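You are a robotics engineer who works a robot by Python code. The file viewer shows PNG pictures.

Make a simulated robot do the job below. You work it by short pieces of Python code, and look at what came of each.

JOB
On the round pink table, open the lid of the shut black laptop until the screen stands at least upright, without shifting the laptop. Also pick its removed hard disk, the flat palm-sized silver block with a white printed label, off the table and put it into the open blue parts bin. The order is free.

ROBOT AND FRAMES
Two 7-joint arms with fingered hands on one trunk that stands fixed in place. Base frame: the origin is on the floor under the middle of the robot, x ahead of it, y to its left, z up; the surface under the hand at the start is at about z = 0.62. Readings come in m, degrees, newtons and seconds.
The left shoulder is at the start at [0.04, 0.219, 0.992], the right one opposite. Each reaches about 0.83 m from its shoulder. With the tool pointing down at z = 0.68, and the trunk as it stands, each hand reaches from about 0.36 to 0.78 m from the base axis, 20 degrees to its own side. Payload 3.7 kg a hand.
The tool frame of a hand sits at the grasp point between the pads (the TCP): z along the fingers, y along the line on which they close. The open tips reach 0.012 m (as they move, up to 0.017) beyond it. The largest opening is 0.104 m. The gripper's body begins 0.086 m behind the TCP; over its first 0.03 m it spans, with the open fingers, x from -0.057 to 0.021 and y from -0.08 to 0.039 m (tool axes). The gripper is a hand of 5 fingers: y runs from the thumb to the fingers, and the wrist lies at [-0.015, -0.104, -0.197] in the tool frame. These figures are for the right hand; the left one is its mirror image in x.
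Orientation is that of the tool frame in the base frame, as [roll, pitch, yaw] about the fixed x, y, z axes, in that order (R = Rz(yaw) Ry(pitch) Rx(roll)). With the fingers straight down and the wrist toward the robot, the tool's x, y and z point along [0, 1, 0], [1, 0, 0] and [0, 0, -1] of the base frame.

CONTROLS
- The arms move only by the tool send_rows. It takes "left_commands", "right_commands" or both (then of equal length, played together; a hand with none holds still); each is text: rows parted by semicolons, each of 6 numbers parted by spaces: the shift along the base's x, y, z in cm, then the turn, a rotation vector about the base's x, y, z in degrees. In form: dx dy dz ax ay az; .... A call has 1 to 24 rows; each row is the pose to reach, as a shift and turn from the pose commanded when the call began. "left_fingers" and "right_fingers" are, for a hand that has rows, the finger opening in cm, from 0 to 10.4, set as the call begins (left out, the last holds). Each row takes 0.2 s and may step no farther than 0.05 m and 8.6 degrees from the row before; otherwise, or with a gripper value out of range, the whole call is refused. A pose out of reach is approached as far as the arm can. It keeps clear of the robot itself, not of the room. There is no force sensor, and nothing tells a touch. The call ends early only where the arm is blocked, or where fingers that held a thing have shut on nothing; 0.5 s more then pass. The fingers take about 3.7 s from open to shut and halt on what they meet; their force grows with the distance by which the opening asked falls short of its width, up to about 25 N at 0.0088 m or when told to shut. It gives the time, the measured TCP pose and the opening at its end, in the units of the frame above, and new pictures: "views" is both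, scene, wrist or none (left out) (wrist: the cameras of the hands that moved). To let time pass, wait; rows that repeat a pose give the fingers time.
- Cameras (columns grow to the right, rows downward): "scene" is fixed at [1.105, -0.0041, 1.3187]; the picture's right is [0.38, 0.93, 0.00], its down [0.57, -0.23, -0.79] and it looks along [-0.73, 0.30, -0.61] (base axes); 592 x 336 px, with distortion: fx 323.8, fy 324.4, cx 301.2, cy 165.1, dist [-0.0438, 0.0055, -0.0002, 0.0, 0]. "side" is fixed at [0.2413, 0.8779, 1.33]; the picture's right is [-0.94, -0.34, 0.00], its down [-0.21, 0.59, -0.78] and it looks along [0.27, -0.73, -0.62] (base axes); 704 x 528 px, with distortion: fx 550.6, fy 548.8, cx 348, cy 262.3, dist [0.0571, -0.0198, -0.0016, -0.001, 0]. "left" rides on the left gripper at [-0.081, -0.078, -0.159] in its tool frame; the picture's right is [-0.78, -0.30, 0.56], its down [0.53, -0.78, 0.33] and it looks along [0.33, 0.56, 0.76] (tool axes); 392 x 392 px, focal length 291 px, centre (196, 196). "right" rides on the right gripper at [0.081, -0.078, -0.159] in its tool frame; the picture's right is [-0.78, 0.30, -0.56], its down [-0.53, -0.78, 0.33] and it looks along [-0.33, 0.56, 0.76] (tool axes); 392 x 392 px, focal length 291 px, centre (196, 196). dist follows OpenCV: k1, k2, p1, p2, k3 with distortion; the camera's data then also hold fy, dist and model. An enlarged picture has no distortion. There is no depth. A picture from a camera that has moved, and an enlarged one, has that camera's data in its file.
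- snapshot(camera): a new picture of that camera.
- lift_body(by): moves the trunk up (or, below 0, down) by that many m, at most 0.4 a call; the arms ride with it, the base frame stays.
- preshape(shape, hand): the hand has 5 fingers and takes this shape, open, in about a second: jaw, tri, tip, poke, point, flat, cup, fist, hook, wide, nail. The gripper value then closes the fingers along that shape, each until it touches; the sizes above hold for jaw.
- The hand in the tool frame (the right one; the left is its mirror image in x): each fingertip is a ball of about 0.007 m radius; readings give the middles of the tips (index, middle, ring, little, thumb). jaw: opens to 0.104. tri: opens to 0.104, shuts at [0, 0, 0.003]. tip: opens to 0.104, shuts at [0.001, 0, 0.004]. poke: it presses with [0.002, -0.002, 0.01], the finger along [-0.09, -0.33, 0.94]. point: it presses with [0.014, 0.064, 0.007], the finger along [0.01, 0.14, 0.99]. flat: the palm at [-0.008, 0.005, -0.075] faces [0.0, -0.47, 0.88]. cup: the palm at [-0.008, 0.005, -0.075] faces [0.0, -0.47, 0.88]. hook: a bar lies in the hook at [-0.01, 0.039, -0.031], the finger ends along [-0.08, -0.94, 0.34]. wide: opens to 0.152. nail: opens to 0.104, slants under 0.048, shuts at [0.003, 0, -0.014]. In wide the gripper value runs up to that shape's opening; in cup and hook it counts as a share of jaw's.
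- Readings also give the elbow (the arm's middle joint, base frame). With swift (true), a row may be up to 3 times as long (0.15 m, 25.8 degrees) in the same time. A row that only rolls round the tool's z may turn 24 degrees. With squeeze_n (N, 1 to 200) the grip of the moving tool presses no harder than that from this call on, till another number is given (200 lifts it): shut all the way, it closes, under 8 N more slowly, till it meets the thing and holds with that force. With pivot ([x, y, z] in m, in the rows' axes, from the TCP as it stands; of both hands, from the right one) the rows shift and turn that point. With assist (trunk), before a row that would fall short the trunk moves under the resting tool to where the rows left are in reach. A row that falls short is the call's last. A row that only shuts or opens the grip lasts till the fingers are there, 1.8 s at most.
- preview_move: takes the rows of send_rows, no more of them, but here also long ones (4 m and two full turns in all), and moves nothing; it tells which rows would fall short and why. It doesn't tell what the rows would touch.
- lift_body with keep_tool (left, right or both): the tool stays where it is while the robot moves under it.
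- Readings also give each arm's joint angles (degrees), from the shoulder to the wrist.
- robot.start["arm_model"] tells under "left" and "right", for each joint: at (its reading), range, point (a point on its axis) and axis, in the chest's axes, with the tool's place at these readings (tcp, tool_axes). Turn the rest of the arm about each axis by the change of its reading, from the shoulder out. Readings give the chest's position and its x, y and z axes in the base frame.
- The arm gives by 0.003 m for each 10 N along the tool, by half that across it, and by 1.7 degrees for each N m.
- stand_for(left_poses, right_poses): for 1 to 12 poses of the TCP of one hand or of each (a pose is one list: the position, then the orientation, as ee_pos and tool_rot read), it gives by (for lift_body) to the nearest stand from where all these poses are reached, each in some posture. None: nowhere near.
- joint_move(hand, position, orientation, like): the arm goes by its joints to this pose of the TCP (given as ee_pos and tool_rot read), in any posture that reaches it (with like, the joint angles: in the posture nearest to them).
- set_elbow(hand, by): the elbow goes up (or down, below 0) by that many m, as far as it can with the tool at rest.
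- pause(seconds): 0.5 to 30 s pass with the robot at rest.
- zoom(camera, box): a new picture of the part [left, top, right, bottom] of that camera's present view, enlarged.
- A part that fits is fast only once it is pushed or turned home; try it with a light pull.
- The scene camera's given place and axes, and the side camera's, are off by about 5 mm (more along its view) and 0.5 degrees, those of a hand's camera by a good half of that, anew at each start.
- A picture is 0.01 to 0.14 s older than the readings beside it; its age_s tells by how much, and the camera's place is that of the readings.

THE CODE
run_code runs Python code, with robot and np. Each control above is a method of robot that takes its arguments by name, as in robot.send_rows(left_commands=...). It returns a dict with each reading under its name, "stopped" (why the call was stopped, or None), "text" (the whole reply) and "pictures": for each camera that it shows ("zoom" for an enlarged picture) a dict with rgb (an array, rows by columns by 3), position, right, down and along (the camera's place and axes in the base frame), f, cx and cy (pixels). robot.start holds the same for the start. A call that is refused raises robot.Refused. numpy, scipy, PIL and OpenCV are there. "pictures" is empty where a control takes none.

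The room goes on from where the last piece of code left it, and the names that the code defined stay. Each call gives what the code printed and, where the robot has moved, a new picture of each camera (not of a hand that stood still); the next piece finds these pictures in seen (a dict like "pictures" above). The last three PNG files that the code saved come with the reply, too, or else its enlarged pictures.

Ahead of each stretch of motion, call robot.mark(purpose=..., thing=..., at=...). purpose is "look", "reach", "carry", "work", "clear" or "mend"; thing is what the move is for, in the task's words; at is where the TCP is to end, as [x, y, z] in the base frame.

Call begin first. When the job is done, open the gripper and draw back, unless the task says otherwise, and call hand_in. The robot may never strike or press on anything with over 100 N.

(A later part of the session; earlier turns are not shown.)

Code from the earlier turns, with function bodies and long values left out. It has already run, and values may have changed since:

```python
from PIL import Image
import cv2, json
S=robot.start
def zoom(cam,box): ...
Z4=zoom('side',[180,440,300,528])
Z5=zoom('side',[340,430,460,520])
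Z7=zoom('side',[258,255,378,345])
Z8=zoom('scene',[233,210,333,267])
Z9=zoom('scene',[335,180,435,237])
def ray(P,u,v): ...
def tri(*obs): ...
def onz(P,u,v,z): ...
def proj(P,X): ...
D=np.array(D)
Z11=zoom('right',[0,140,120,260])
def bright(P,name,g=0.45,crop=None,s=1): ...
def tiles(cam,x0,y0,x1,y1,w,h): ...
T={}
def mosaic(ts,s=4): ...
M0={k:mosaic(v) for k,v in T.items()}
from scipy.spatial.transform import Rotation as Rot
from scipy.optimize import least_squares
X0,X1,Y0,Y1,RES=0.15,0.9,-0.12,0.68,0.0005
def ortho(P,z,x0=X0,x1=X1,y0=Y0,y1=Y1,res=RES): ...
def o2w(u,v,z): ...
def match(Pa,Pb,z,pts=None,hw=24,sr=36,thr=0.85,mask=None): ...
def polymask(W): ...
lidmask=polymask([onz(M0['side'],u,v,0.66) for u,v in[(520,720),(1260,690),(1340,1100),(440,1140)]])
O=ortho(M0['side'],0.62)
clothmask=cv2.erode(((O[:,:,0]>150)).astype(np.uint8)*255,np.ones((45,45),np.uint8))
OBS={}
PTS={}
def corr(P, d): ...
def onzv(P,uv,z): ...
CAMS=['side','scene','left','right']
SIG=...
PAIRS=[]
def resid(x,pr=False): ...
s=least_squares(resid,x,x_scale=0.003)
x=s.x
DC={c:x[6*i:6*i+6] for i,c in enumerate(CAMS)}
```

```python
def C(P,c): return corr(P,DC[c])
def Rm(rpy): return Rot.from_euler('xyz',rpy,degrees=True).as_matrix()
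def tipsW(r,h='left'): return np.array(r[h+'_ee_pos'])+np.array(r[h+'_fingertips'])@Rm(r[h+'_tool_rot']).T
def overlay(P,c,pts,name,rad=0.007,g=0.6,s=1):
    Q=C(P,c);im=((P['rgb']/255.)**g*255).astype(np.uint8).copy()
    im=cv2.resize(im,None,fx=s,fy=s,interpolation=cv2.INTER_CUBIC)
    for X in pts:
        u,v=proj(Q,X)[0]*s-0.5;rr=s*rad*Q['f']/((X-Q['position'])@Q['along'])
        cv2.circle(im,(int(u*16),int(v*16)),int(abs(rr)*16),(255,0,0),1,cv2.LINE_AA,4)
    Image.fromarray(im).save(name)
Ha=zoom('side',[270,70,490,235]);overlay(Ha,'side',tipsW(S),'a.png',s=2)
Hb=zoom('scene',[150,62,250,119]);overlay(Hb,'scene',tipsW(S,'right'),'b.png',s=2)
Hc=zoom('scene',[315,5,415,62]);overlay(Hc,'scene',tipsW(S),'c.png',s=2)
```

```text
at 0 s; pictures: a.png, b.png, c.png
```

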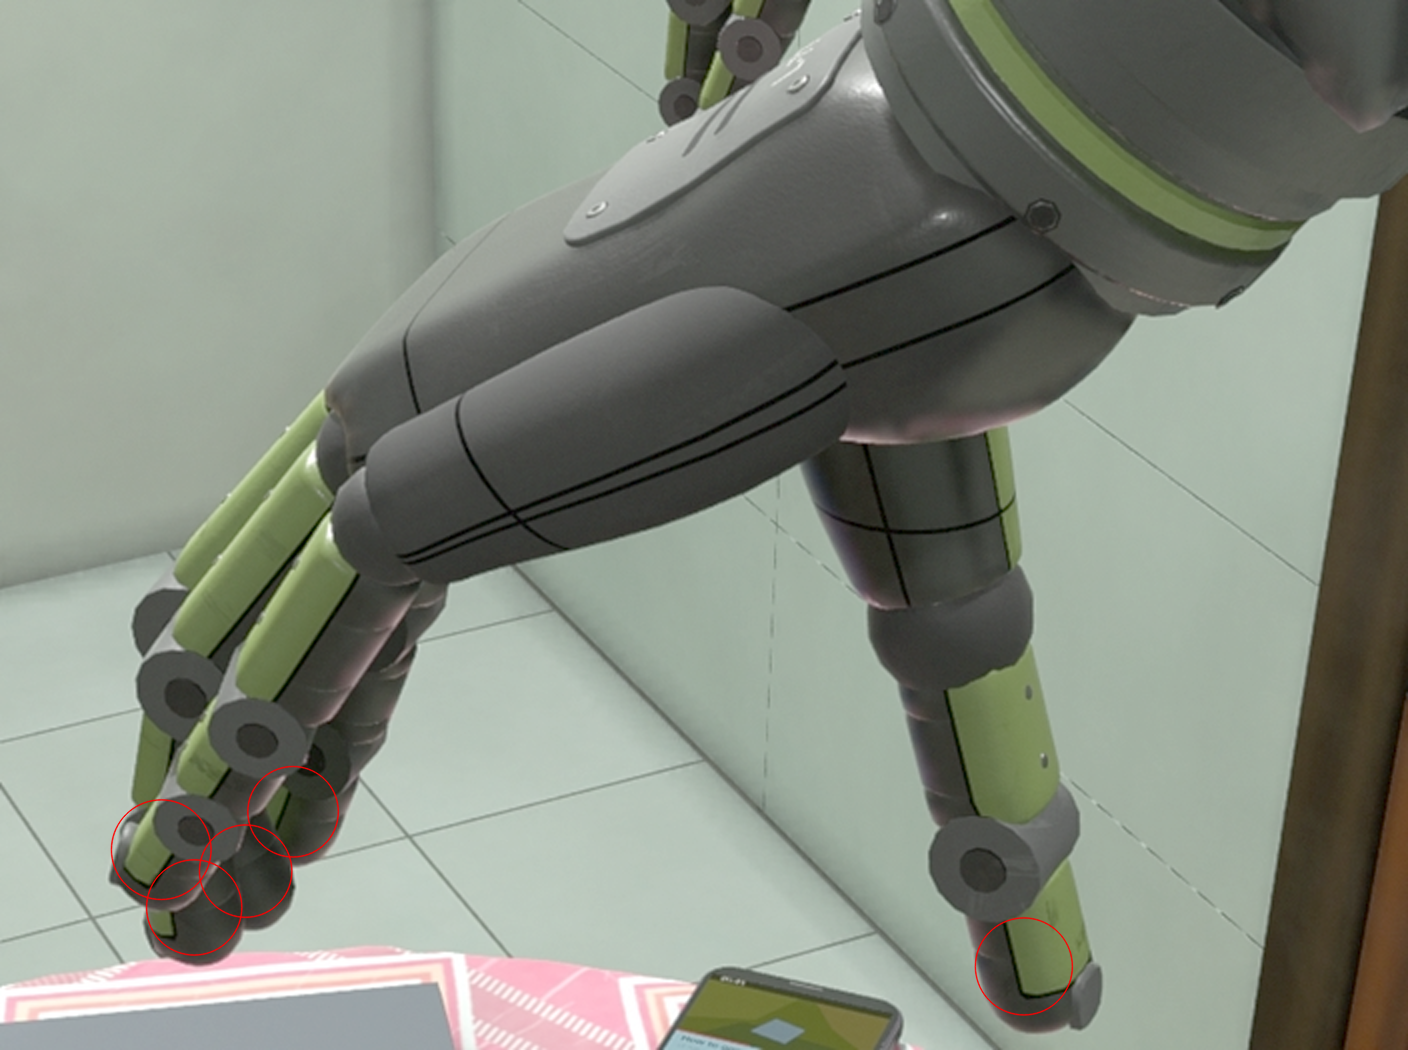

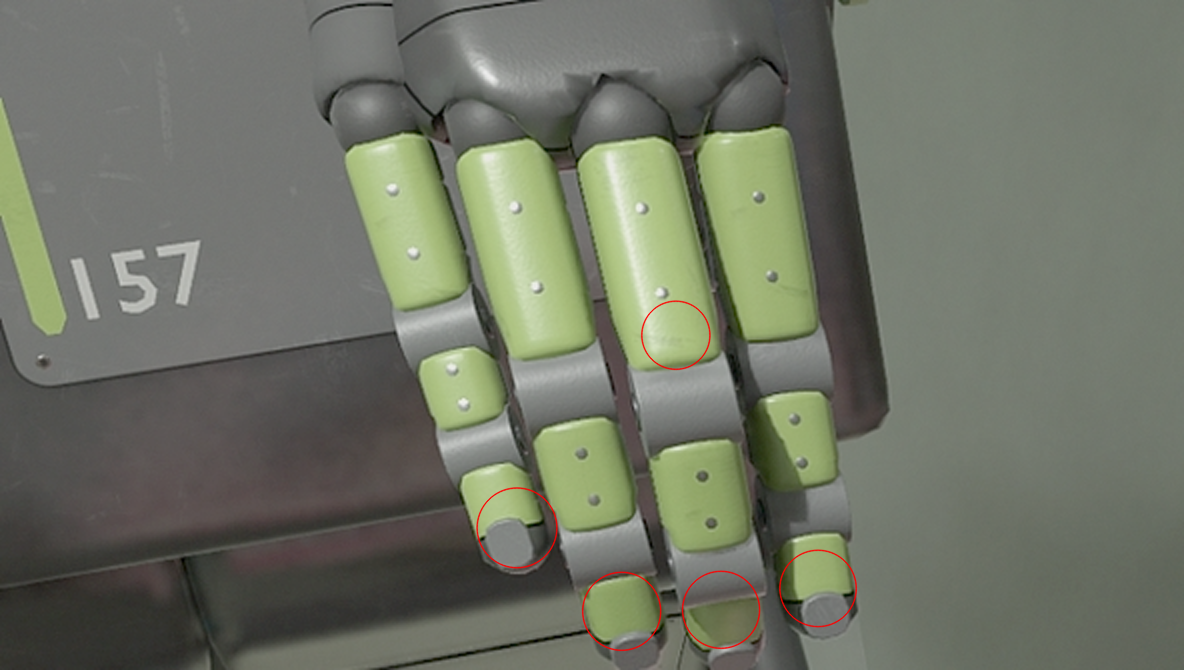

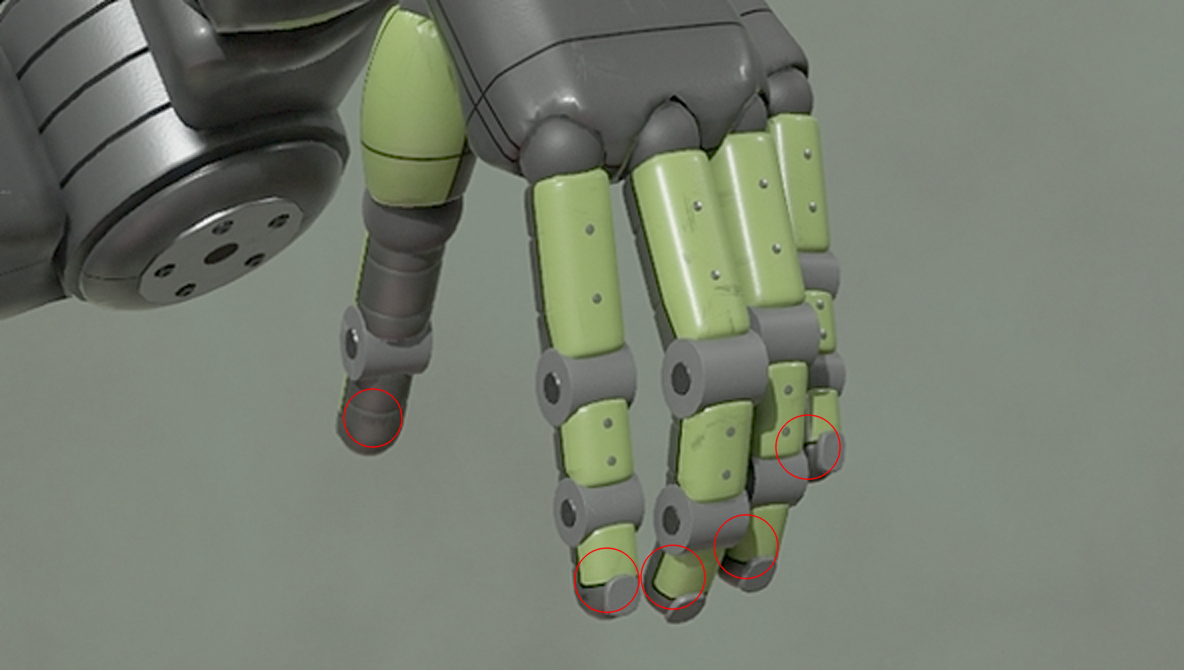

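```python
tl=tipsW(S);tr=tipsW(S,'right')
ANCH=[('side',Ha,tl[0],(295/2,821/2)),('side',Ha,tl[1],(248/2,882/2)),('side',Ha,tl[2],(194/2,917/2)),('side',Ha,tl[4],(1030/2,979/2)),
      ('scene',Hc,tl[4],(370/2,423/2)),('scene',Hc,tl[0],(605/2,586/2)),('scene',Hb,tr[0],(819/2,598/2))]
def resid2(x,pr=False):
    r=[resid(x,pr)];d={c:x[6*i:6*i+6] for i,c in enumerate(CAMS)}
    for c,P,X,uv in ANCH:
        Q=corr(P,d[c]);e=(proj(Q,X)[0]-uv)/Q['f']*((X-Q['position'])@Q['along'])
        if pr:print(c,e)
        r.append(e/0.0012)
    return np.concatenate(r)
s=least_squares(resid2,x,x_scale=0.003);x=s.x;resid2(x,True)
print(x[:24].reshape(4,6),x[24:],np.sqrt(np.diag(np.linalg.inv(s.jac.T@s.jac)))[24:])
DC={c:x[6*i:6*i+6] for i,c in enumerate(CAMS)};ZT,ZL=x[24:26];XB=x.copy()
def measure():
    global D,BIN
    sd,sc,lf,rt=[C(M0[c],c) for c in CAMS]
    D=[]
    for a,b,c in [((388,121),(174,221),(299,211)),((527,215),(197,104),(186,273)),((299,357),(405,111),(77,111)),((160,250),(395,231),(198,62))]:
        X,e=tri((C(Z7,'side'),*a),(C(Z8,'scene'),*b),(C(Z11,'right'),*c));print('disk',X,e);D.append(X)
    D=np.array(D)
    BIN=[]
    for a,b,c in [((634,333),(838,382),(481,417)),((268,436),(1139,464),(182,421)),((178,131),(1030,925),(308,53)),((489,57),(653,779),None)]:
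        o=[(sd,*a),(sc,*b)]+([(lf,*c)] if c else [])
        X,e=tri(*o);print('bin',X,e);BIN.append(X)
    BIN=np.array(BIN);print([np.linalg.norm(BIN[i]-BIN[(i+1)%4]) for i in range(4)])
    print('notch',tri((sd,623,436),(sc,853,460),(lf,472,481)),tri((sd,329,528),(sc,1097,537),(lf,238,475)))
    print('bin foot',tri((sd,655,541),(lf,523,544)),tri((sd,341,639),(lf,266,533)))
    print('hinge',tri((sd,535,666),(sc,1005,434),(lf,316,642)),tri((sd,622,661),(sc,954,402),(lf,374,671)),tri((sd,1152,637),(sc,686,228)),tri((sd,1237,632),(sc,645,202)))
measure()
```

```text
t side scene 151 [0.0001 0.0001]
t side left 43 [0.0001 0.0001]
t side right 84 [0.     0.0001]
l side scene 43 [0.0001 0.0001]
l side left 43 [0.0001 0.0001]
side [-0.     -0.0001]
side [-0.0001 -0.0003]
side [ 0.0003 -0.    ]
side [-0.0005 -0.0005]
scene [0.0005 0.0001]
scene [ 0.0002 -0.    ]
scene [-0.0003 -0.0004]
[[ 0.0022  0.     -0.004   0.0011 -0.0028  0.0077]
 [ 0.0016 -0.0026  0.0007 -0.0083  0.0045  0.0046]
 [ 0.0005 -0.0021 -0.0013  0.0044  0.0056 -0.0008]
 [-0.0001 -0.0014 -0.0003 -0.0018 -0.0007 -0.0015]] [0.6184 0.6569] [0.0011 0.001 ]
disk [0.5713 0.1066 0.6272] [0.0003, 0.0002, 0.0002]
disk [0.5098 0.1374 0.6276] [0.0003, 0.0005, 0.0006]
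disk [0.5545 0.2261 0.6306] [0.0007, 0.0002, 0.0008]
disk [0.6161 0.1955 0.6302] [0.0002, 0.0002, 0.0]
bin [0.6229 0.2768 0.7416] [0.0005, 0.0002, 0.0006]
bin [0.7274 0.382  0.7443] [0.0019, 0.0009, 0.0016]
bin [0.892  0.2182 0.7442] [0.0002, 0.0007, 0.0006]
bin [0.7866 0.1138 0.7434] [0.0, 0.0]
[np.float64(0.14829638109720242), np.float64(0.23225126217963227), np.float64(0.14834763862328215), np.float64(0.23095728891555417)]
notch (array([0.6311, 0.2857, 0.6886]), [0.0004, 0.0008, 0.0012]) (array([0.7206, 0.3734, 0.6878]), [0.0006, 0.0003, 0.0007])
bin foot (array([0.6293, 0.2752, 0.615 ]), [0.0003, 0.0003]) (array([0.7268, 0.378 , 0.6216]), [0.0002, 0.0002])
hinge (array([0.6221, 0.3874, 0.6551]), [0.0005, 0.0014, 0.0013]) (array([0.59  , 0.3728, 0.6545]), [0.0006, 0.0006, 0.0003]) (array([0.3917, 0.2899, 0.6537]), [0.0005, 0.0005]) (array([0.359 , 0.2753, 0.6542]), [0.0004, 0.0004])
at 0 s; pictures: none, as the robot has not moved
```

```python
sd,sc,lf,rt=[C(M0[c],c) for c in CAMS]
a=onz(C(Z4,'side'),40+340/4,240+312/4,ZL);b=onz(C(Z5,'side'),430+500/4,220+296/4,ZL)
print(a,b,np.degrees(np.arctan2(*(a-b)[1::-1])))
a=onz(C(Z4,'side'),40+400/4,240+416/4,ZL-.008);b=onz(C(Z5,'side'),430+500/4,220+379/4,ZL-.008)
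print(a,b,np.degrees(np.arctan2(*(a-b)[1::-1])))
e=(a-b)/np.linalg.norm(a-b);n=np.array([-e[1],e[0],0]);up=np.array([0,0,1.])
O_=np.array([0.4906,0.3314,0])
def L2W(p):p=np.array(p,float);return O_+p[...,0:1]*e+p[...,1:2]*n+p[...,2:3]*up
def W2L(X):X=np.array(X)-O_;return np.stack([X@e,X@n,X@up],-1)
def planeimg(P,o,ax,ay,r0,r1,res,g=0.6,gain=1.6,step=0.01):
    xs=np.arange(r0[0],r0[1],res);ys=np.arange(r1[1],r1[0],-res)
    gx,gy=np.meshgrid(xs,ys)
    pts=o+gx.reshape(-1,1)*ax+gy.reshape(-1,1)*ay
    uv=proj(P,pts).astype(np.float32)-0.5
    im=cv2.remap(P['rgb'],uv[:,0].reshape(gx.shape),uv[:,1].reshape(gx.shape),cv2.INTER_CUBIC)
    im=(np.clip(im/255.*gain,0,1)**g*255).astype(np.uint8).copy()
    for t in np.arange(np.ceil(r0[0]/step)*step,r0[1],step):
        u=int(round((t-r0[0])/res));cv2.line(im,(u,0),(u,12),(255,0,0),1);cv2.line(im,(u,im.shape[0]-12),(u,im.shape[0]),(255,0,0),1);cv2.putText(im,f'{t*1000:.0f}',(u+2,22),0,0.38,(255,0,0),1)
        for t2 in np.arange(np.ceil(r1[0]/step)*step,r1[1],step):
            cv2.circle(im,(u,int(round((r1[1]-t2)/res))),1,(255,0,0),-1)
    for t in np.arange(np.ceil(r1[0]/step)*step,r1[1],step):
        v=int(round((r1[1]-t)/res));cv2.line(im,(0,v),(12,v),(255,0,0),1);cv2.putText(im,f'{t*1000:.0f}',(14,v+4),0,0.38,(255,0,0),1)
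    return im
ims=[planeimg(P,O_+up*(ZL-0.002),e,n,(-0.19,0.19),(-0.03,0.26),0.0004,step=0.02) for P in(sd,lf,sc)]
for im,nm in zip(ims,'abc'):Image.fromarray(im).save(nm+'.png')
```

```text
[0.5452 0.5957 0.6569] [0.2673 0.4789 0.6569] 22.798537920081504
[0.5425 0.5965 0.6489] [0.2665 0.479  0.6489] 23.049712286244706
at 0 s; pictures: a.png, b.png, c.png
```

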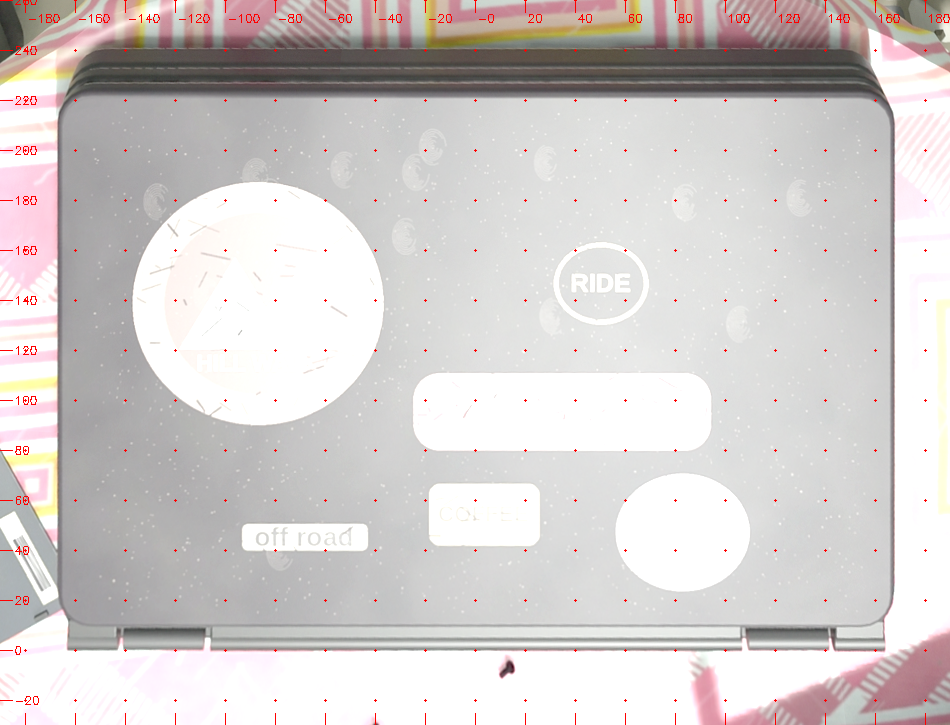

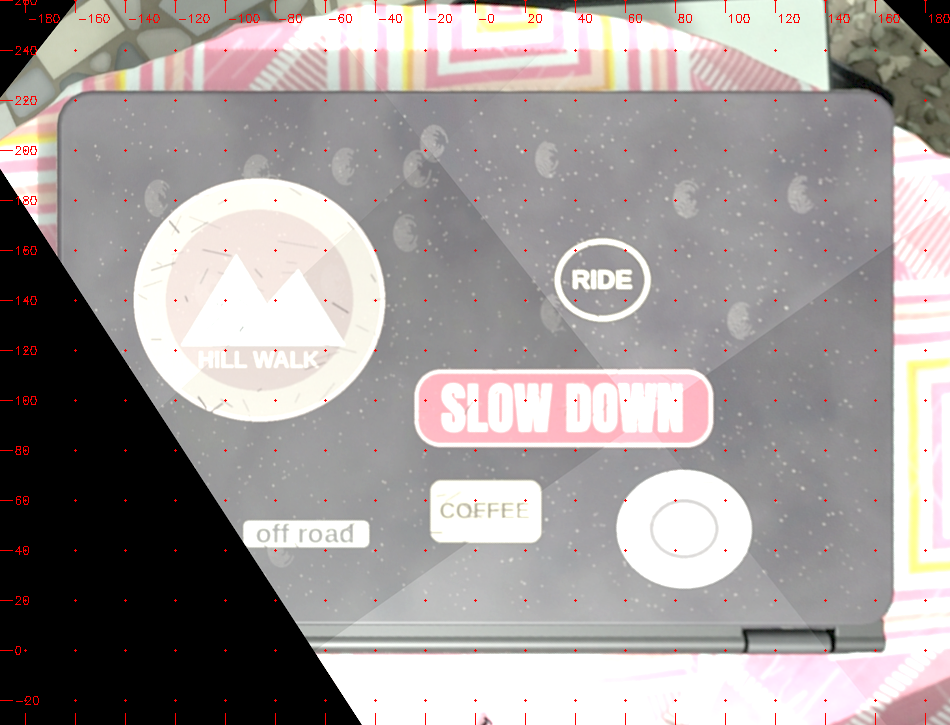

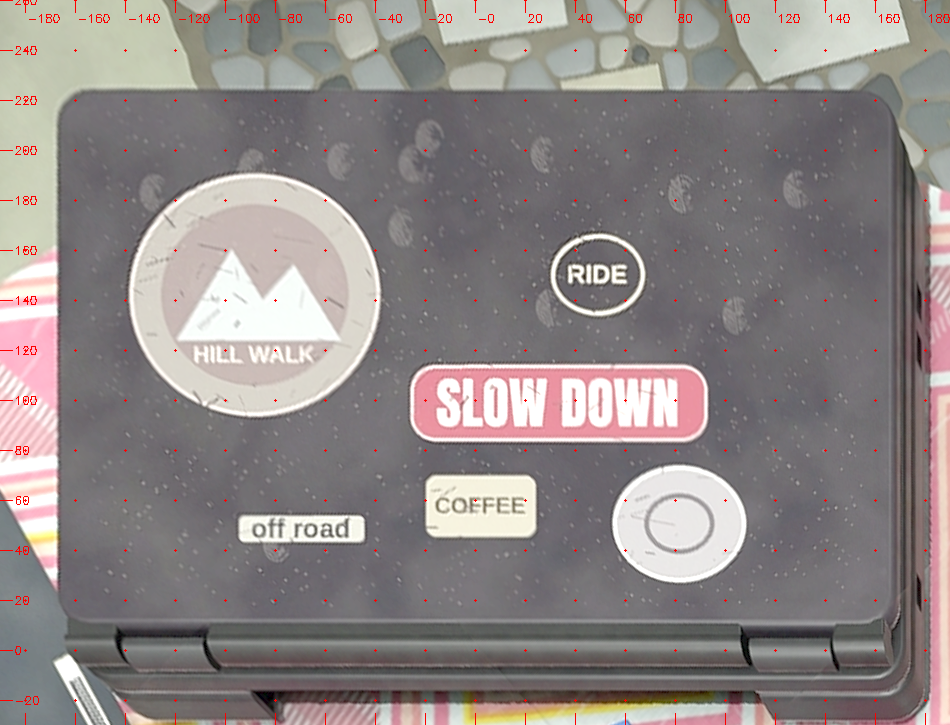

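```python
i1=planeimg(C(Z4,'side'),O_+n*0.224,e,up,(0.08,0.18),(0.61,0.665),0.0001,step=0.005,gain=2.5)
i2=planeimg(C(Z9,'scene'),O_+e*0.167,n,up,(0.14,0.24),(0.61,0.665),0.0001,step=0.005,gain=3)
i3=planeimg(C(Z9,'scene'),O_+e*0.165,n,up,(-0.03,0.07),(0.61,0.665),0.0001,step=0.005,gain=3)
for im,nm in zip((i1,i2,i3),'abc'):Image.fromarray(im).save(nm+'.png')
print(W2L(sd['position']),W2L(sc['position']),e,n)
```

```text
[-0.0175  0.6037  1.3324] [ 0.4336 -0.5466  1.3203] [ 0.9202  0.3915 -0.    ] [-0.3915  0.9202  0.    ]
at 0 s; pictures: a.png, b.png, c.png
```

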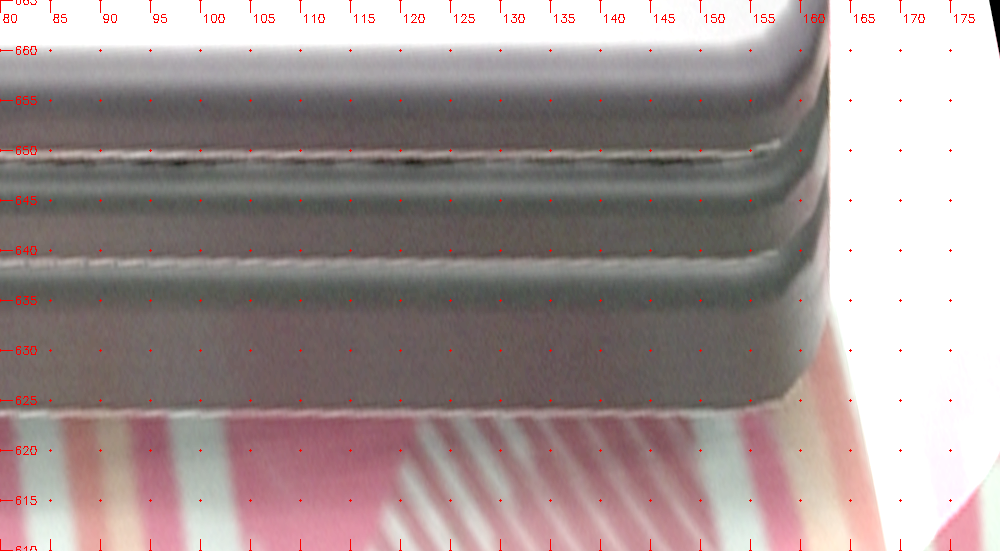

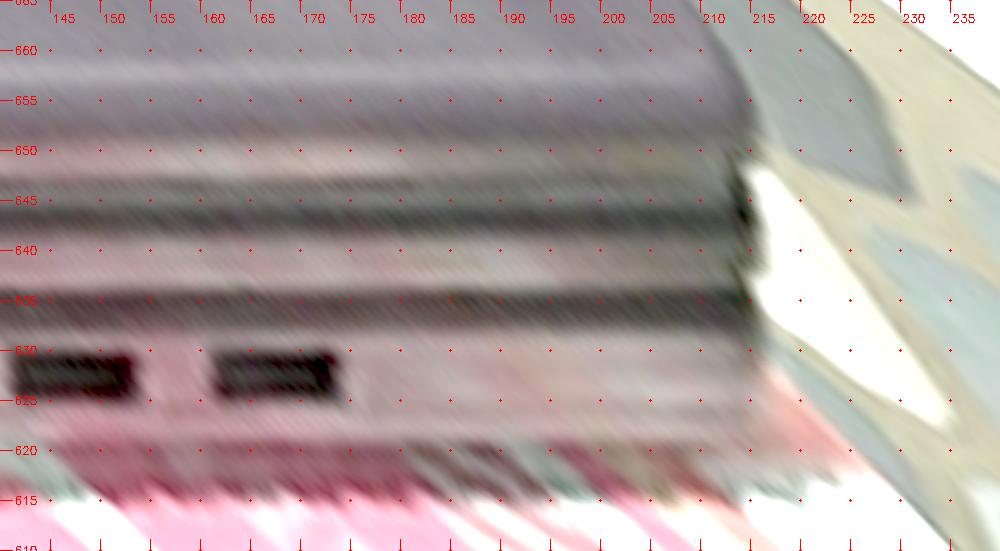

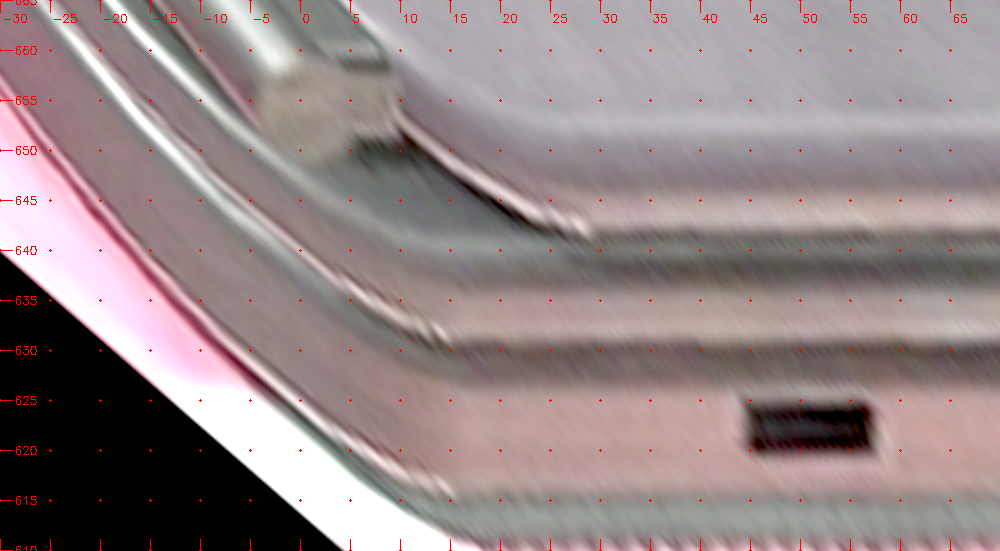

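```python
ba=(BIN[2]+BIN[3]-BIN[0]-BIN[1]);ba[2]=0;ba/=np.linalg.norm(ba);bb=np.array([-ba[1],ba[0],0]);B0=(BIN[0]+BIN[1])/2;B0[2]=0
print(ba,bb,B0,np.degrees(np.arctan2(ba[1],ba[0])))
ims=[planeimg(P,B0+up*z,ba,bb,(-0.04,0.26),(-0.11,0.11),0.0005,step=0.02,gain=1.2) for z in(0.743,0.622) for P in(sd,sc)]
Image.fromarray(np.vstack([np.hstack(ims[:2]),np.hstack(ims[2:])])).save('a.png')
dc=D.mean(0);dy=(D[0]+D[3]-D[1]-D[2]);dy[2]=0;dy/=np.linalg.norm(dy);dx=np.array([-dy[1],dy[0],0])
print(dc,dy,np.degrees(np.arctan2(dy[1],dy[0])),np.degrees(np.arctan2(*(D[2]+D[3]-D[0]-D[1])[1::-1])))
def Rtool(head,pitch=0,lean=0):
    # head: direction of tool y in the plane; pitch>0 swings the fingers forward; lean>0 moves the wrist to the index side
    h=np.radians(head);y=np.array([np.cos(h),np.sin(h),0]);z=np.array([0,0,-1.]);xx=np.cross(y,z)
    return np.stack([xx,y,z],1)@Rot.from_euler('x',-pitch,degrees=True).as_matrix()@Rot.from_euler('y',lean,degrees=True).as_matrix()
def rpy(R):return Rot.from_matrix(R).as_euler('xyz',degrees=True)
WR=np.array([0.015,-0.104,-0.197]);SH=np.array([0.0408,0.2186,0.9913])
for head,pitch,lean in[(-45,0,4),(-35,0,4),(-35,0,8),(-35,3,8),(-35,3,12),(-45,3,12),(-26,0,8),(-26,3,10)]:
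    R=Rtool(head,pitch,lean);p=B0+ba*0.07-bb*0.003+up*0.638-R[:,0]*0.008
    w=p+R@WR-SH
    r=robot.stand_for(left_poses=[list(p)+list(rpy(R))])
    print(head,pitch,lean,p,np.linalg.norm(w).round(3),np.linalg.norm(w[:2]).round(3),r['text'][:200])
F=zoom('scene',[0,0,330,300]);Image.fromarray(F['rgb']).resize((1184,670)).save('b.png')
F=zoom('scene',[140,0,300,90]);Image.fromarray(F['rgb']).resize((1184,670)).save('c.png')
```

```text
[ 0.7086 -0.7057  0.    ] [0.7057 0.7086 0.    ] [0.6752 0.3294 0.    ] -44.88268229884665
[0.5629 0.1664 0.6289] [ 0.8949 -0.4462  0.    ] -26.502999961733174 63.20943578557232
-45 0 4 [0.717  0.2722 0.6374] 0.636 0.617 by: None
-35 0 4 [0.7181 0.2713 0.6374] 0.623 0.604 by: None
-35 0 8 [0.7181 0.2714 0.6369] 0.614 0.594 by: None
-35 3 8 [0.7181 0.2714 0.6369] 0.609 0.587 by: None
-35 3 12 [0.7182 0.2714 0.6363] 0.6 0.577 by: -0.2
-45 3 12 [0.7172 0.2723 0.6363] 0.611 0.589 by: None
-26 0 8 [0.7192 0.2708 0.6369] 0.607 0.586 by: None
-26 3 10 [0.7192 0.2708 0.6366] 0.597 0.574 by: -0.1
at 0 s; pictures: scene, side, a.png, b.png, c.png
```

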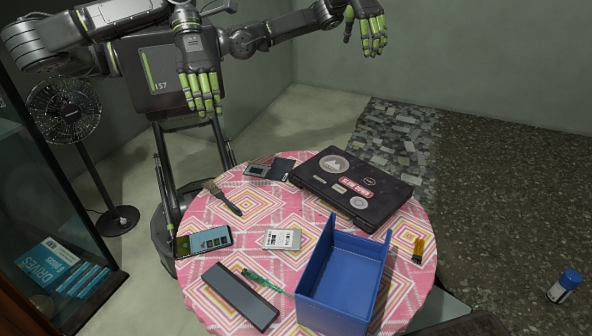

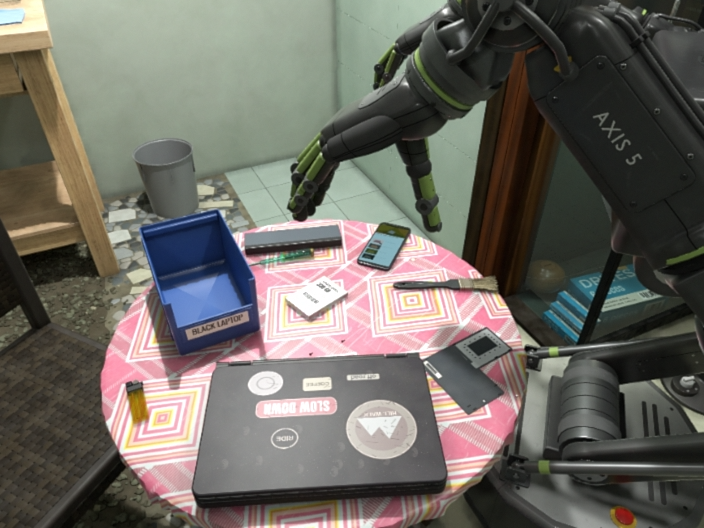

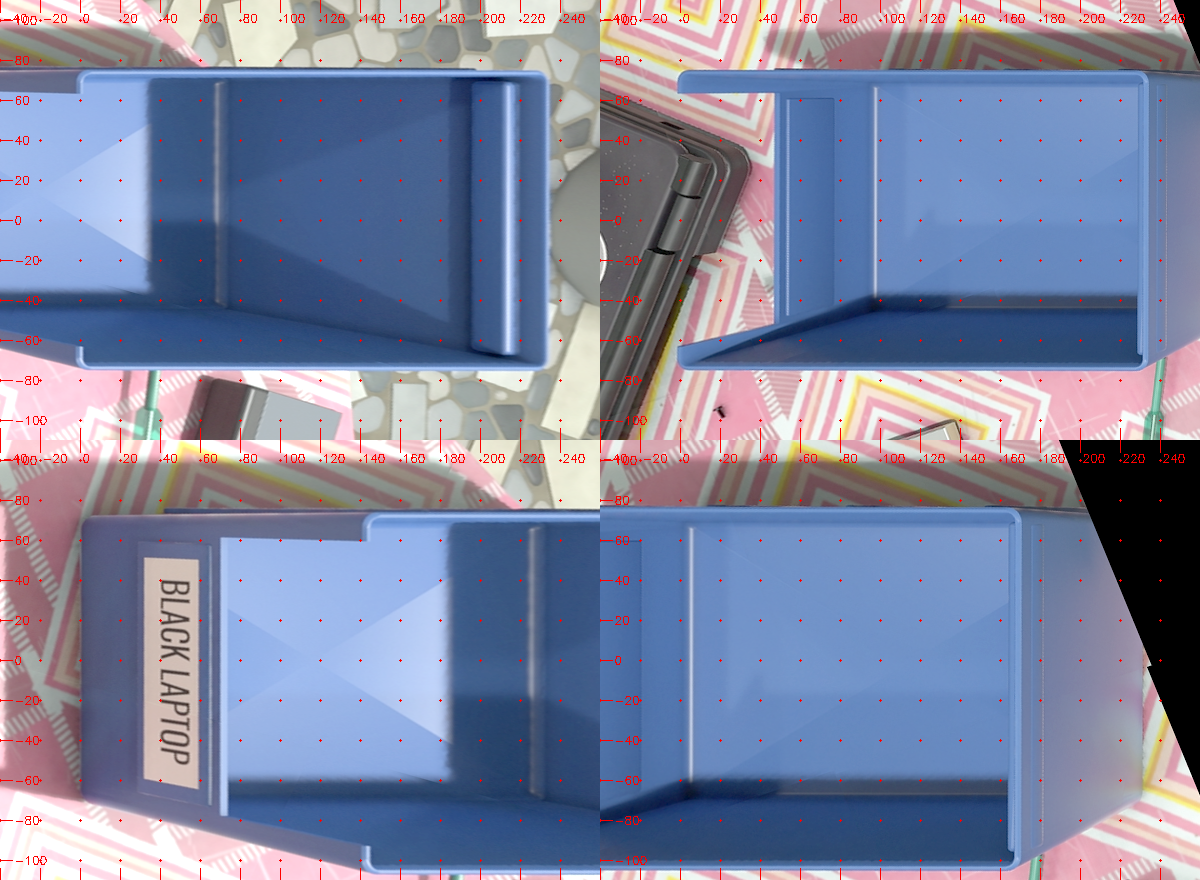

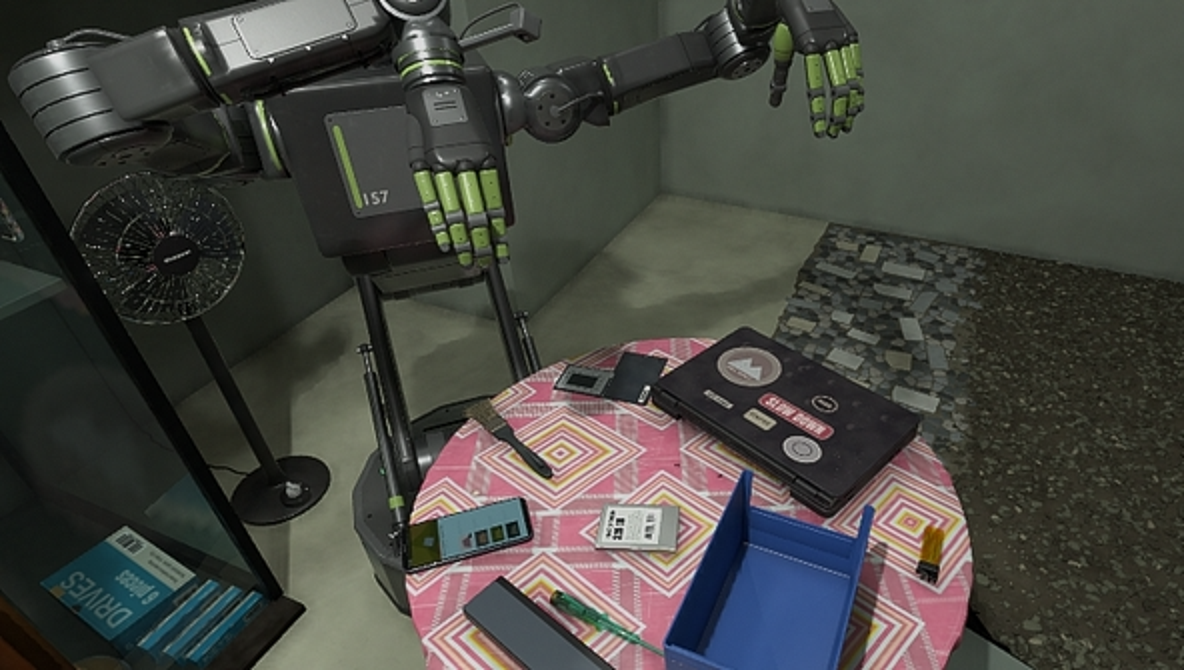

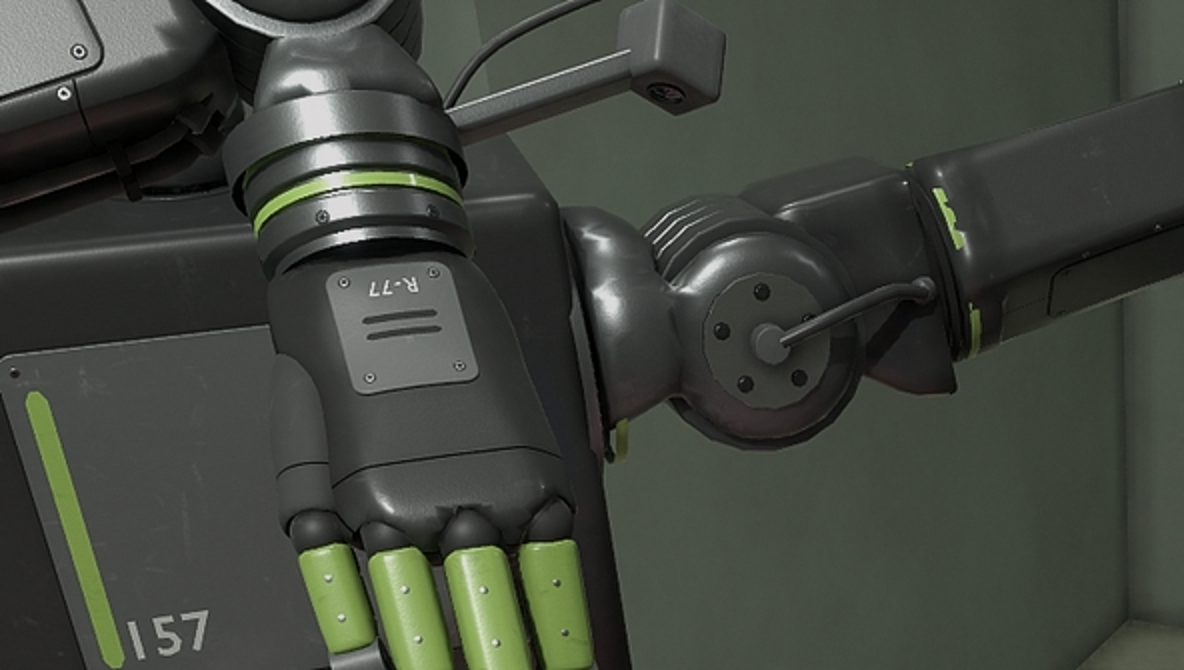

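```python
AM=S['arm_model']['left']
def fk(q,AM=AM,dz=0):
    Tm=np.eye(4);pts=[]
    for qi,q0,p,a in zip(q,AM['at'],AM['point'],AM['axis']):
        pts.append(Tm[:3,:3]@p+Tm[:3,3])
        R=Rot.from_rotvec(np.array(a)/np.linalg.norm(a)*np.radians(qi-q0)).as_matrix();J=np.eye(4);J[:3,:3]=R;J[:3,3]=np.array(p)-R@p;Tm=Tm@J
    A=np.array(S['chest axes']).T;c=np.array(S['chest position'])+up*dz
    return c+A@(Tm[:3,:3]@AM['tcp']+Tm[:3,3]),A@Tm[:3,:3]@np.array(AM['tool_axes']).T,c+np.array(pts)@A.T
print(fk(AM['at']))
for q4 in(2,10,20,30,40,50):
    q=list(AM['at']);q[3]=q4;P=fk(q)[2];print(q4,np.linalg.norm(P[5]-P[1]))
CMD=[np.array(S['left_ee_pos']),Rm(S['left_tool_rot'])]
def rowtxt(poses,base=None):
    p0,R0=base or CMD
    return '; '.join(' '.join(f'{v:.3f}' for v in np.r_[(p-p0)*100,Rot.from_matrix(R@R0.T).as_rotvec(degrees=True)]) for p,R in poses)
for head,pitch,lean in[(-35,0,8),(-35,3,8),(-35,3,12),(-26,0,8),(-26,3,10),(-26,6,12)]:
    R=Rtool(head,pitch,lean);p=B0+ba*0.07-bb*0.003+up*0.638-R[:,0]*0.008
    w=p+R@WR-SH
    r=robot.preview_move(left_commands=rowtxt([(p+up*0.14,R),(p+up*0.07,R),(p,R)]))
    print(head,pitch,lean,np.linalg.norm(w).round(3),np.linalg.norm(w[:2]).round(3),r['text'][:600])
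```

```text
(array([0.3689, 0.4577, 1.0463]), array([[ 0.    ,  1.    ,  0.0001],
       [ 1.    ,  0.    ,  0.0015],
       [ 0.0015,  0.0001, -1.    ]]), array([[0.0408, 0.1501, 0.9913],
       [0.0408, 0.2186, 0.9913],
       [0.039 , 0.3127, 1.0055],
       [0.0497, 0.5305, 1.0522],
       [0.12  , 0.5249, 1.117 ],
       [0.2645, 0.4724, 1.2436],
       [0.2976, 0.4724, 1.1996]]))
2 0.6105944589607865
10 0.611158356058404
20 0.6076838599859888
30 0.5995920785014182
40 0.5869449064837807
50 0.5698391201053083
-35 0 8 0.614 0.594 left hand would fall short: row 1, 2, 3 (row 1: joint 1, 2 at its end (1 is at the shoulder); short by 0.062 m and 5.0 degrees; the last pose is in reach with the trunk moved by -0.05 m; with assist the robot looks for a place from which the rows are in reach)
left fingertips at the last pose, as now bent (base frame): [[0.762, 0.233, 0.634], [0.773, 0.246, 0.636], [0.783, 0.259, 0.642], [0.787, 0.271, 0.663], [0.67, 0.305, 0.636]]
-35 3 8 0.609 0.587 left hand would fall short: row 1, 2, 3 (row 1: joint 1, 2 at its end (1 is at the shoulder); short by 0.056 m and 5.0 degrees; another posture of the arm reaches the last pose; with assist the robot looks for a place from which the rows are in reach)
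left fingertips at the last pose, as now bent (base frame): [[0.762, 0.233, 0.637], [0.773, 0.246, 0.639], [0.783, 0.259, 0.645], [0.786, 0.271, 0.666], [0.67, 0.304, 0.633]]
-35 3 12 0.6 0.577 left hand would fall short: row 1, 2, 3 (row 1: joint 1, 2 at its end (1 is at the shoulder); short by 0.052 m and 4.0 degrees; another posture of the arm reaches the last pose; with assist the robot looks for a place from which the rows are in reach)
left fingertips at the last pose, as now bent (base frame): [[0.763, 0.233, 0.636], [0.773, 0.246, 0.639], [0.782, 0.259, 0.646], [0.785, 0.27, 0.668], [0.67, 0.305, 0.633]]
-26 0 8 0.607 0.586 left hand would fall short: row 1, 2, 3 (row 1: joint 1, 2 at its end (1 is at the shoulder); short by 0.061 m and 4.0 degrees; another posture of the arm reaches the last pose; with assist the robot looks for a place from which the rows are in reach)
left fingertips at the last pose, as now bent (base frame): [[0.769, 0.24, 0.634], [0.777, 0.254, 0.636], [0.785, 0.269, 0.642], [0.788, 0.281, 0.663], [0.666, 0.296, 0.636]]
-26 3 10 0.597 0.574 left hand would fall short: row 1, 2, 3 (row 1: joint 1, 2 at its end (1 is at the shoulder); short by 0.052 m and 3.0 degrees; another posture of the arm reaches the last pose; with assist the robot looks for a place from which the rows are in reach)
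left fingertips at the last pose, as now bent (base frame): [[0.769, 0.24, 0.637], [0.777, 0.254, 0.639], [0.785, 0.269, 0.646], [0.786, 0.281, 0.667], [0.666, 0.296, 0.633]]
-26 6 12 0.587 0.562 left hand would fall short: row 1, 2, 3 (row 1: joint 1, 2 at its end (1 is at the shoulder); short by 0.044 m and 3.0 degrees; another posture of the arm reaches the last pose; with assist the robot looks for a place from which the rows are in reach)
left fingertips at the last pose, as now bent (base frame): [[0.769, 0.24, 0.64], [0.777, 0.255, 0.642], [0.784, 0.269, 0.65], [0.784, 0.281, 0.671], [0.667, 0.296, 0.63]]
at 0 s; pictures: scene, side
```

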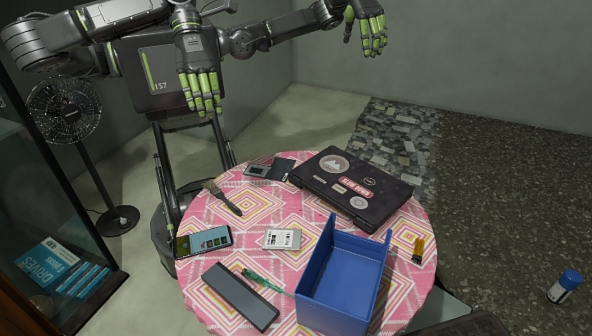

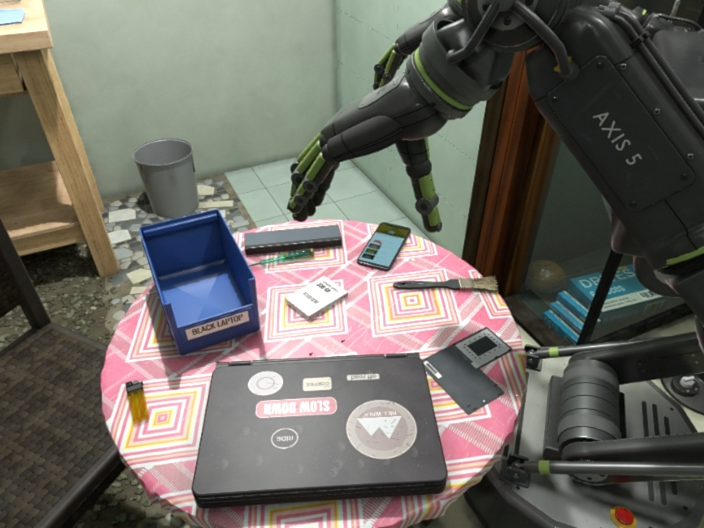

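```python
from scipy.spatial.transform import Slerp
def slerp(Ra,Rb,t): return Rot.from_rotvec(t*Rot.from_matrix(Rb@Ra.T).as_rotvec()).as_matrix()@Ra
def bez(ctrl,t):
    c=np.array(ctrl,float)
    while len(c)>1:c=c[:-1]*(1-t)+c[1:]*t
    return c[0]
def ease(N,k=0.6):
    t=np.arange(1,N+1)/N;return (1-k)*t+k*(3*t**2-2*t**3)
def curve(ctrl,Ra,Rb,N,k=0.6):
    ts=np.linspace(0,1,300);P=np.array([bez(ctrl,t) for t in ts]);L=np.r_[0,np.cumsum(np.linalg.norm(np.diff(P,axis=0),axis=1))]
    return [(bez(ctrl,np.interp(s*L[-1],L,ts)),slerp(Ra,Rb,s)) for s in ease(N,k)]
RG=Rtool(-26.6,0,10);pg=dc.copy();pg[2]=0.634
pre=pg+up*0.035
RP=Rtool(-30,0,11);pp=B0+ba*0.073+up*0.637
for ctrl in ([CMD[0],pre+up*0.10,pre],[CMD[0],CMD[0]+[0.02,-0.04,-0.2],pre+[-0.02,0.03,0.10],pre]):
    path=curve(ctrl,CMD[1],RG,16)
    rest=[(pg,RG),(pg+up*0.07+bb*0.015,RG),(pg+up*0.14+bb*0.04,RG),((pg+pp)/2+up*0.15,RP),(pp+up*0.14,RP),(pp+up*0.09,RP),(pp+up*0.04,RP),(pp,RP)]
    print(robot.preview_move(left_commands=rowtxt(path+rest))['text'])
R=Rtool(0)
for wz in(0.99,0.89,0.79):
    lo,hi=0.55,0.63
    for i in range(5):
        m=(lo+hi)/2;p=np.array([SH[0]+m,SH[1],wz])-R@WR
        r=robot.stand_for(left_poses=[list(p)+list(rpy(R))])
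        if 'None' in r['text']:hi=m
        else:lo=m;by=r['text']
    print(wz,lo,by)
```

```text
left hand would fall short: row 14, 15, 16, 17, 18, 20, 21, 22, 23, 24 (row 14: joint 1, 2 at its end (1 is at the shoulder); short by 0.007 m and 0.0 degrees; another posture of the arm reaches the last pose; with assist the robot looks for a place from which the rows are in reach)
left fingertips at the last pose, as now bent (base frame): [[0.774, 0.243, 0.634], [0.783, 0.258, 0.636], [0.792, 0.271, 0.644], [0.795, 0.282, 0.665], [0.676, 0.307, 0.637]]
left hand would fall short: row 24 (row 24: the arm is stretched; short by 0.006 m and 0.0 degrees; another posture of the arm reaches the last pose; with assist the robot looks for a place from which the rows are in reach)
left fingertips at the last pose, as now bent (base frame): [[0.774, 0.243, 0.634], [0.783, 0.258, 0.636], [0.792, 0.271, 0.644], [0.795, 0.282, 0.665], [0.676, 0.307, 0.637]]
0.99 0.5800000000000001 by: 0.0
0.89 0.5800000000000001 by: -0.1
0.79 0.5800000000000001 by: -0.2
at 0 s; pictures: scene, side
```

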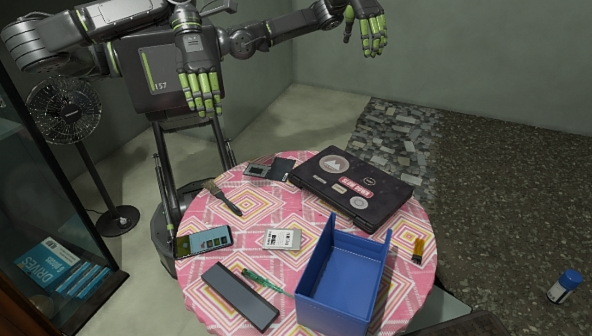

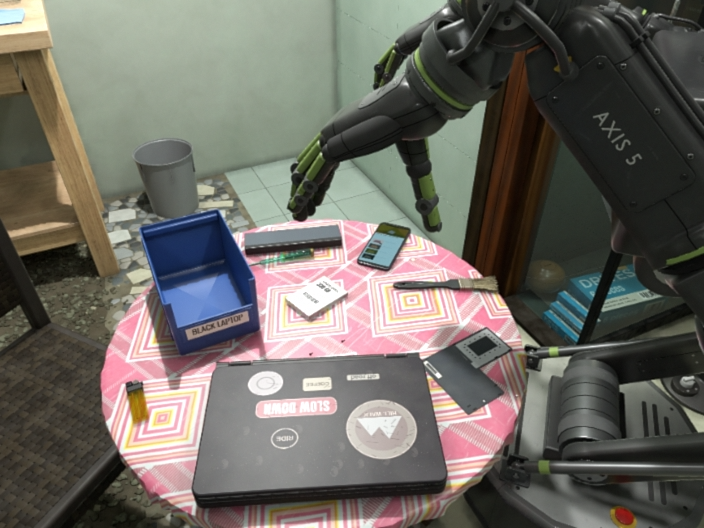

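```python
def go(path,fingers=None,**kw):
    global LAST
    if fingers is not None:kw['left_fingers']=fingers
    r=robot.send_rows(left_commands=rowtxt(path),**kw);LAST=r
    if r['stopped'] is None:CMD[0],CMD[1]=path[-1][0].copy(),path[-1][1].copy()
    show(r);return r
def show(r):
    print('stopped',r['stopped'],'t',r['clock'],'pos',r['left_ee_pos'],'err mm',((np.array(r['left_ee_pos'])-CMD[0])*1000).round(1),'rot err',Rot.from_matrix(Rm(r['left_tool_rot'])@CMD[1].T).as_rotvec(degrees=True).round(2),'open',r['left_opening'])
    print(' joints',r['left_joint angles'],'elbow',r['left_elbow'],'chest',r['chest position']);print(' tips',r['left_fingertips'])
def W2B(X):X=np.array(X)-B0;return np.stack([X@ba,X@bb,X@up],-1)
pg=dc-dx*0.002;pg[2]=0.634;pre=pg+up*0.025
path=curve([CMD[0],CMD[0]+[0.01,-0.03,-0.22],pre+[-0.02,0.025,0.11],pre],CMD[1],RG,16)
box=np.array([[a,b,c] for a in(-0.024,0.058) for b in np.linspace(-0.068,0.074,5) for c in(-0.1,-0.05,0.012)])
for p,R in path[6:]:
    q=W2B(p+box@R.T);d=np.linalg.norm(np.maximum(0,np.maximum([0,-0.075,0]-q,q-[0.232,0.075,0.744])),axis=1).min();print(p,round(d,3))
t=robot.preview_move(left_commands=rowtxt(path+rest[:-1]))['text'];print(t)
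if 'short' not in t:
    robot.mark(purpose='reach',thing='hard disk',at=list(map(float,pg)))
    r=go(path,8.6)
```

```text
[0.428  0.3616 0.8566] 0.168
[0.4468 0.3328 0.8296] 0.132
[0.4666 0.303  0.8045] 0.103
[0.4865 0.2734 0.781 ] 0.065
[0.5056 0.2451 0.7586] 0.029
[0.5232 0.2194 0.7368] 0.026
[0.5384 0.1975 0.7154] 0.033
[0.5502 0.1806 0.6944] 0.037
[0.5581 0.1698 0.6748] 0.041
[0.562  0.1646 0.659 ] 0.042
every row is in reach
left fingertips at the last pose, as now bent (base frame): [[0.774, 0.243, 0.674], [0.783, 0.258, 0.676], [0.792, 0.271, 0.684], [0.795, 0.282, 0.705], [0.676, 0.307, 0.677]]
stopped None t 4.4 pos [0.5602, 0.164, 0.6581] err mm [-1.8 -0.6 -0.9] rot err [-0.4   0.31  0.02] open 0.0851
 joints [41.8, 31.7, -44.9, 95.2, 32.9, -71.0, 12.8] elbow [0.2349, 0.3739, 0.7943] chest [0.0011, 0.002, 0.9918]
 tips [[-0.006, 0.0496, 0.0033], [0.0104, 0.0489, 0.005], [0.0269, 0.0505, 0.0], [0.0429, 0.0513, -0.0156], [-0.0008, -0.0503, 0.0026]]
at 4 s; pictures: scene, left, side
```

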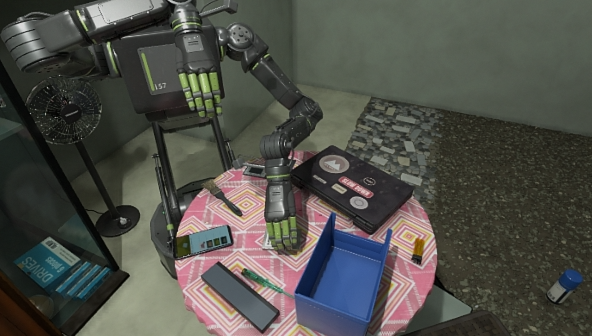

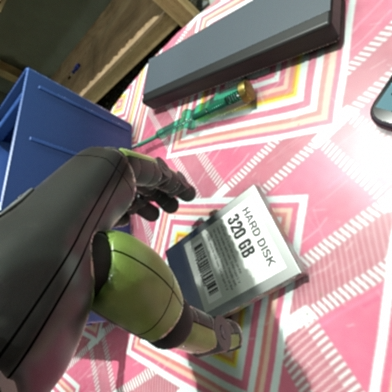

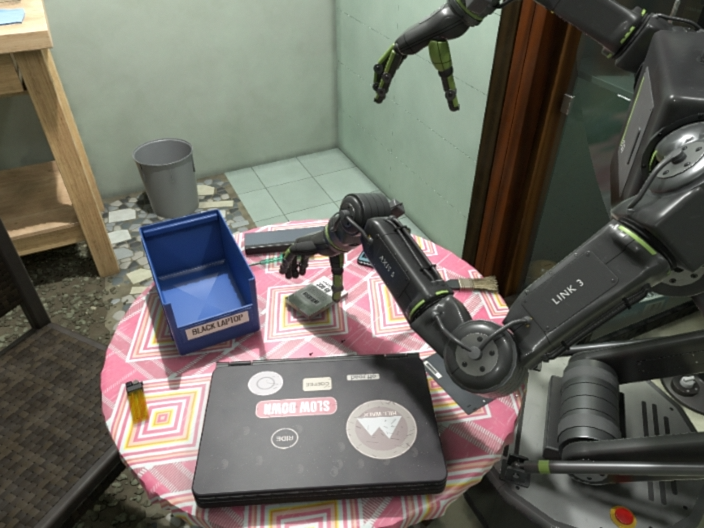

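```python
R1=LAST;t1=tipsW(R1);print(t1,(t1-dc)@np.stack([dx,dy,up],1))
Ga=zoom('side',[255,235,375,325]);overlay(Ga,'side',t1,'a.png',s=2)
Gb=zoom('scene',[233,205,333,262]);overlay(Gb,'scene',t1,'b.png',s=2)
Gc=zoom('left',[110,160,320,370]);overlay(Gc,'left',list(t1)+list(D),'c.png',s=3)
```

```text
[[0.6021 0.137  0.6538]
 [0.6089 0.152  0.6548]
 [0.6172 0.1651 0.6625]
 [0.6239 0.1766 0.6805]
 [0.5151 0.1862 0.6555]] [[-0.0088  0.0482  0.0249]
 [ 0.0077  0.0476  0.0259]
 [ 0.0231  0.0492  0.0335]
 [ 0.0363  0.05    0.0516]
 [-0.0036 -0.0517  0.0266]]
at 4 s; pictures: a.png, b.png, c.png
```

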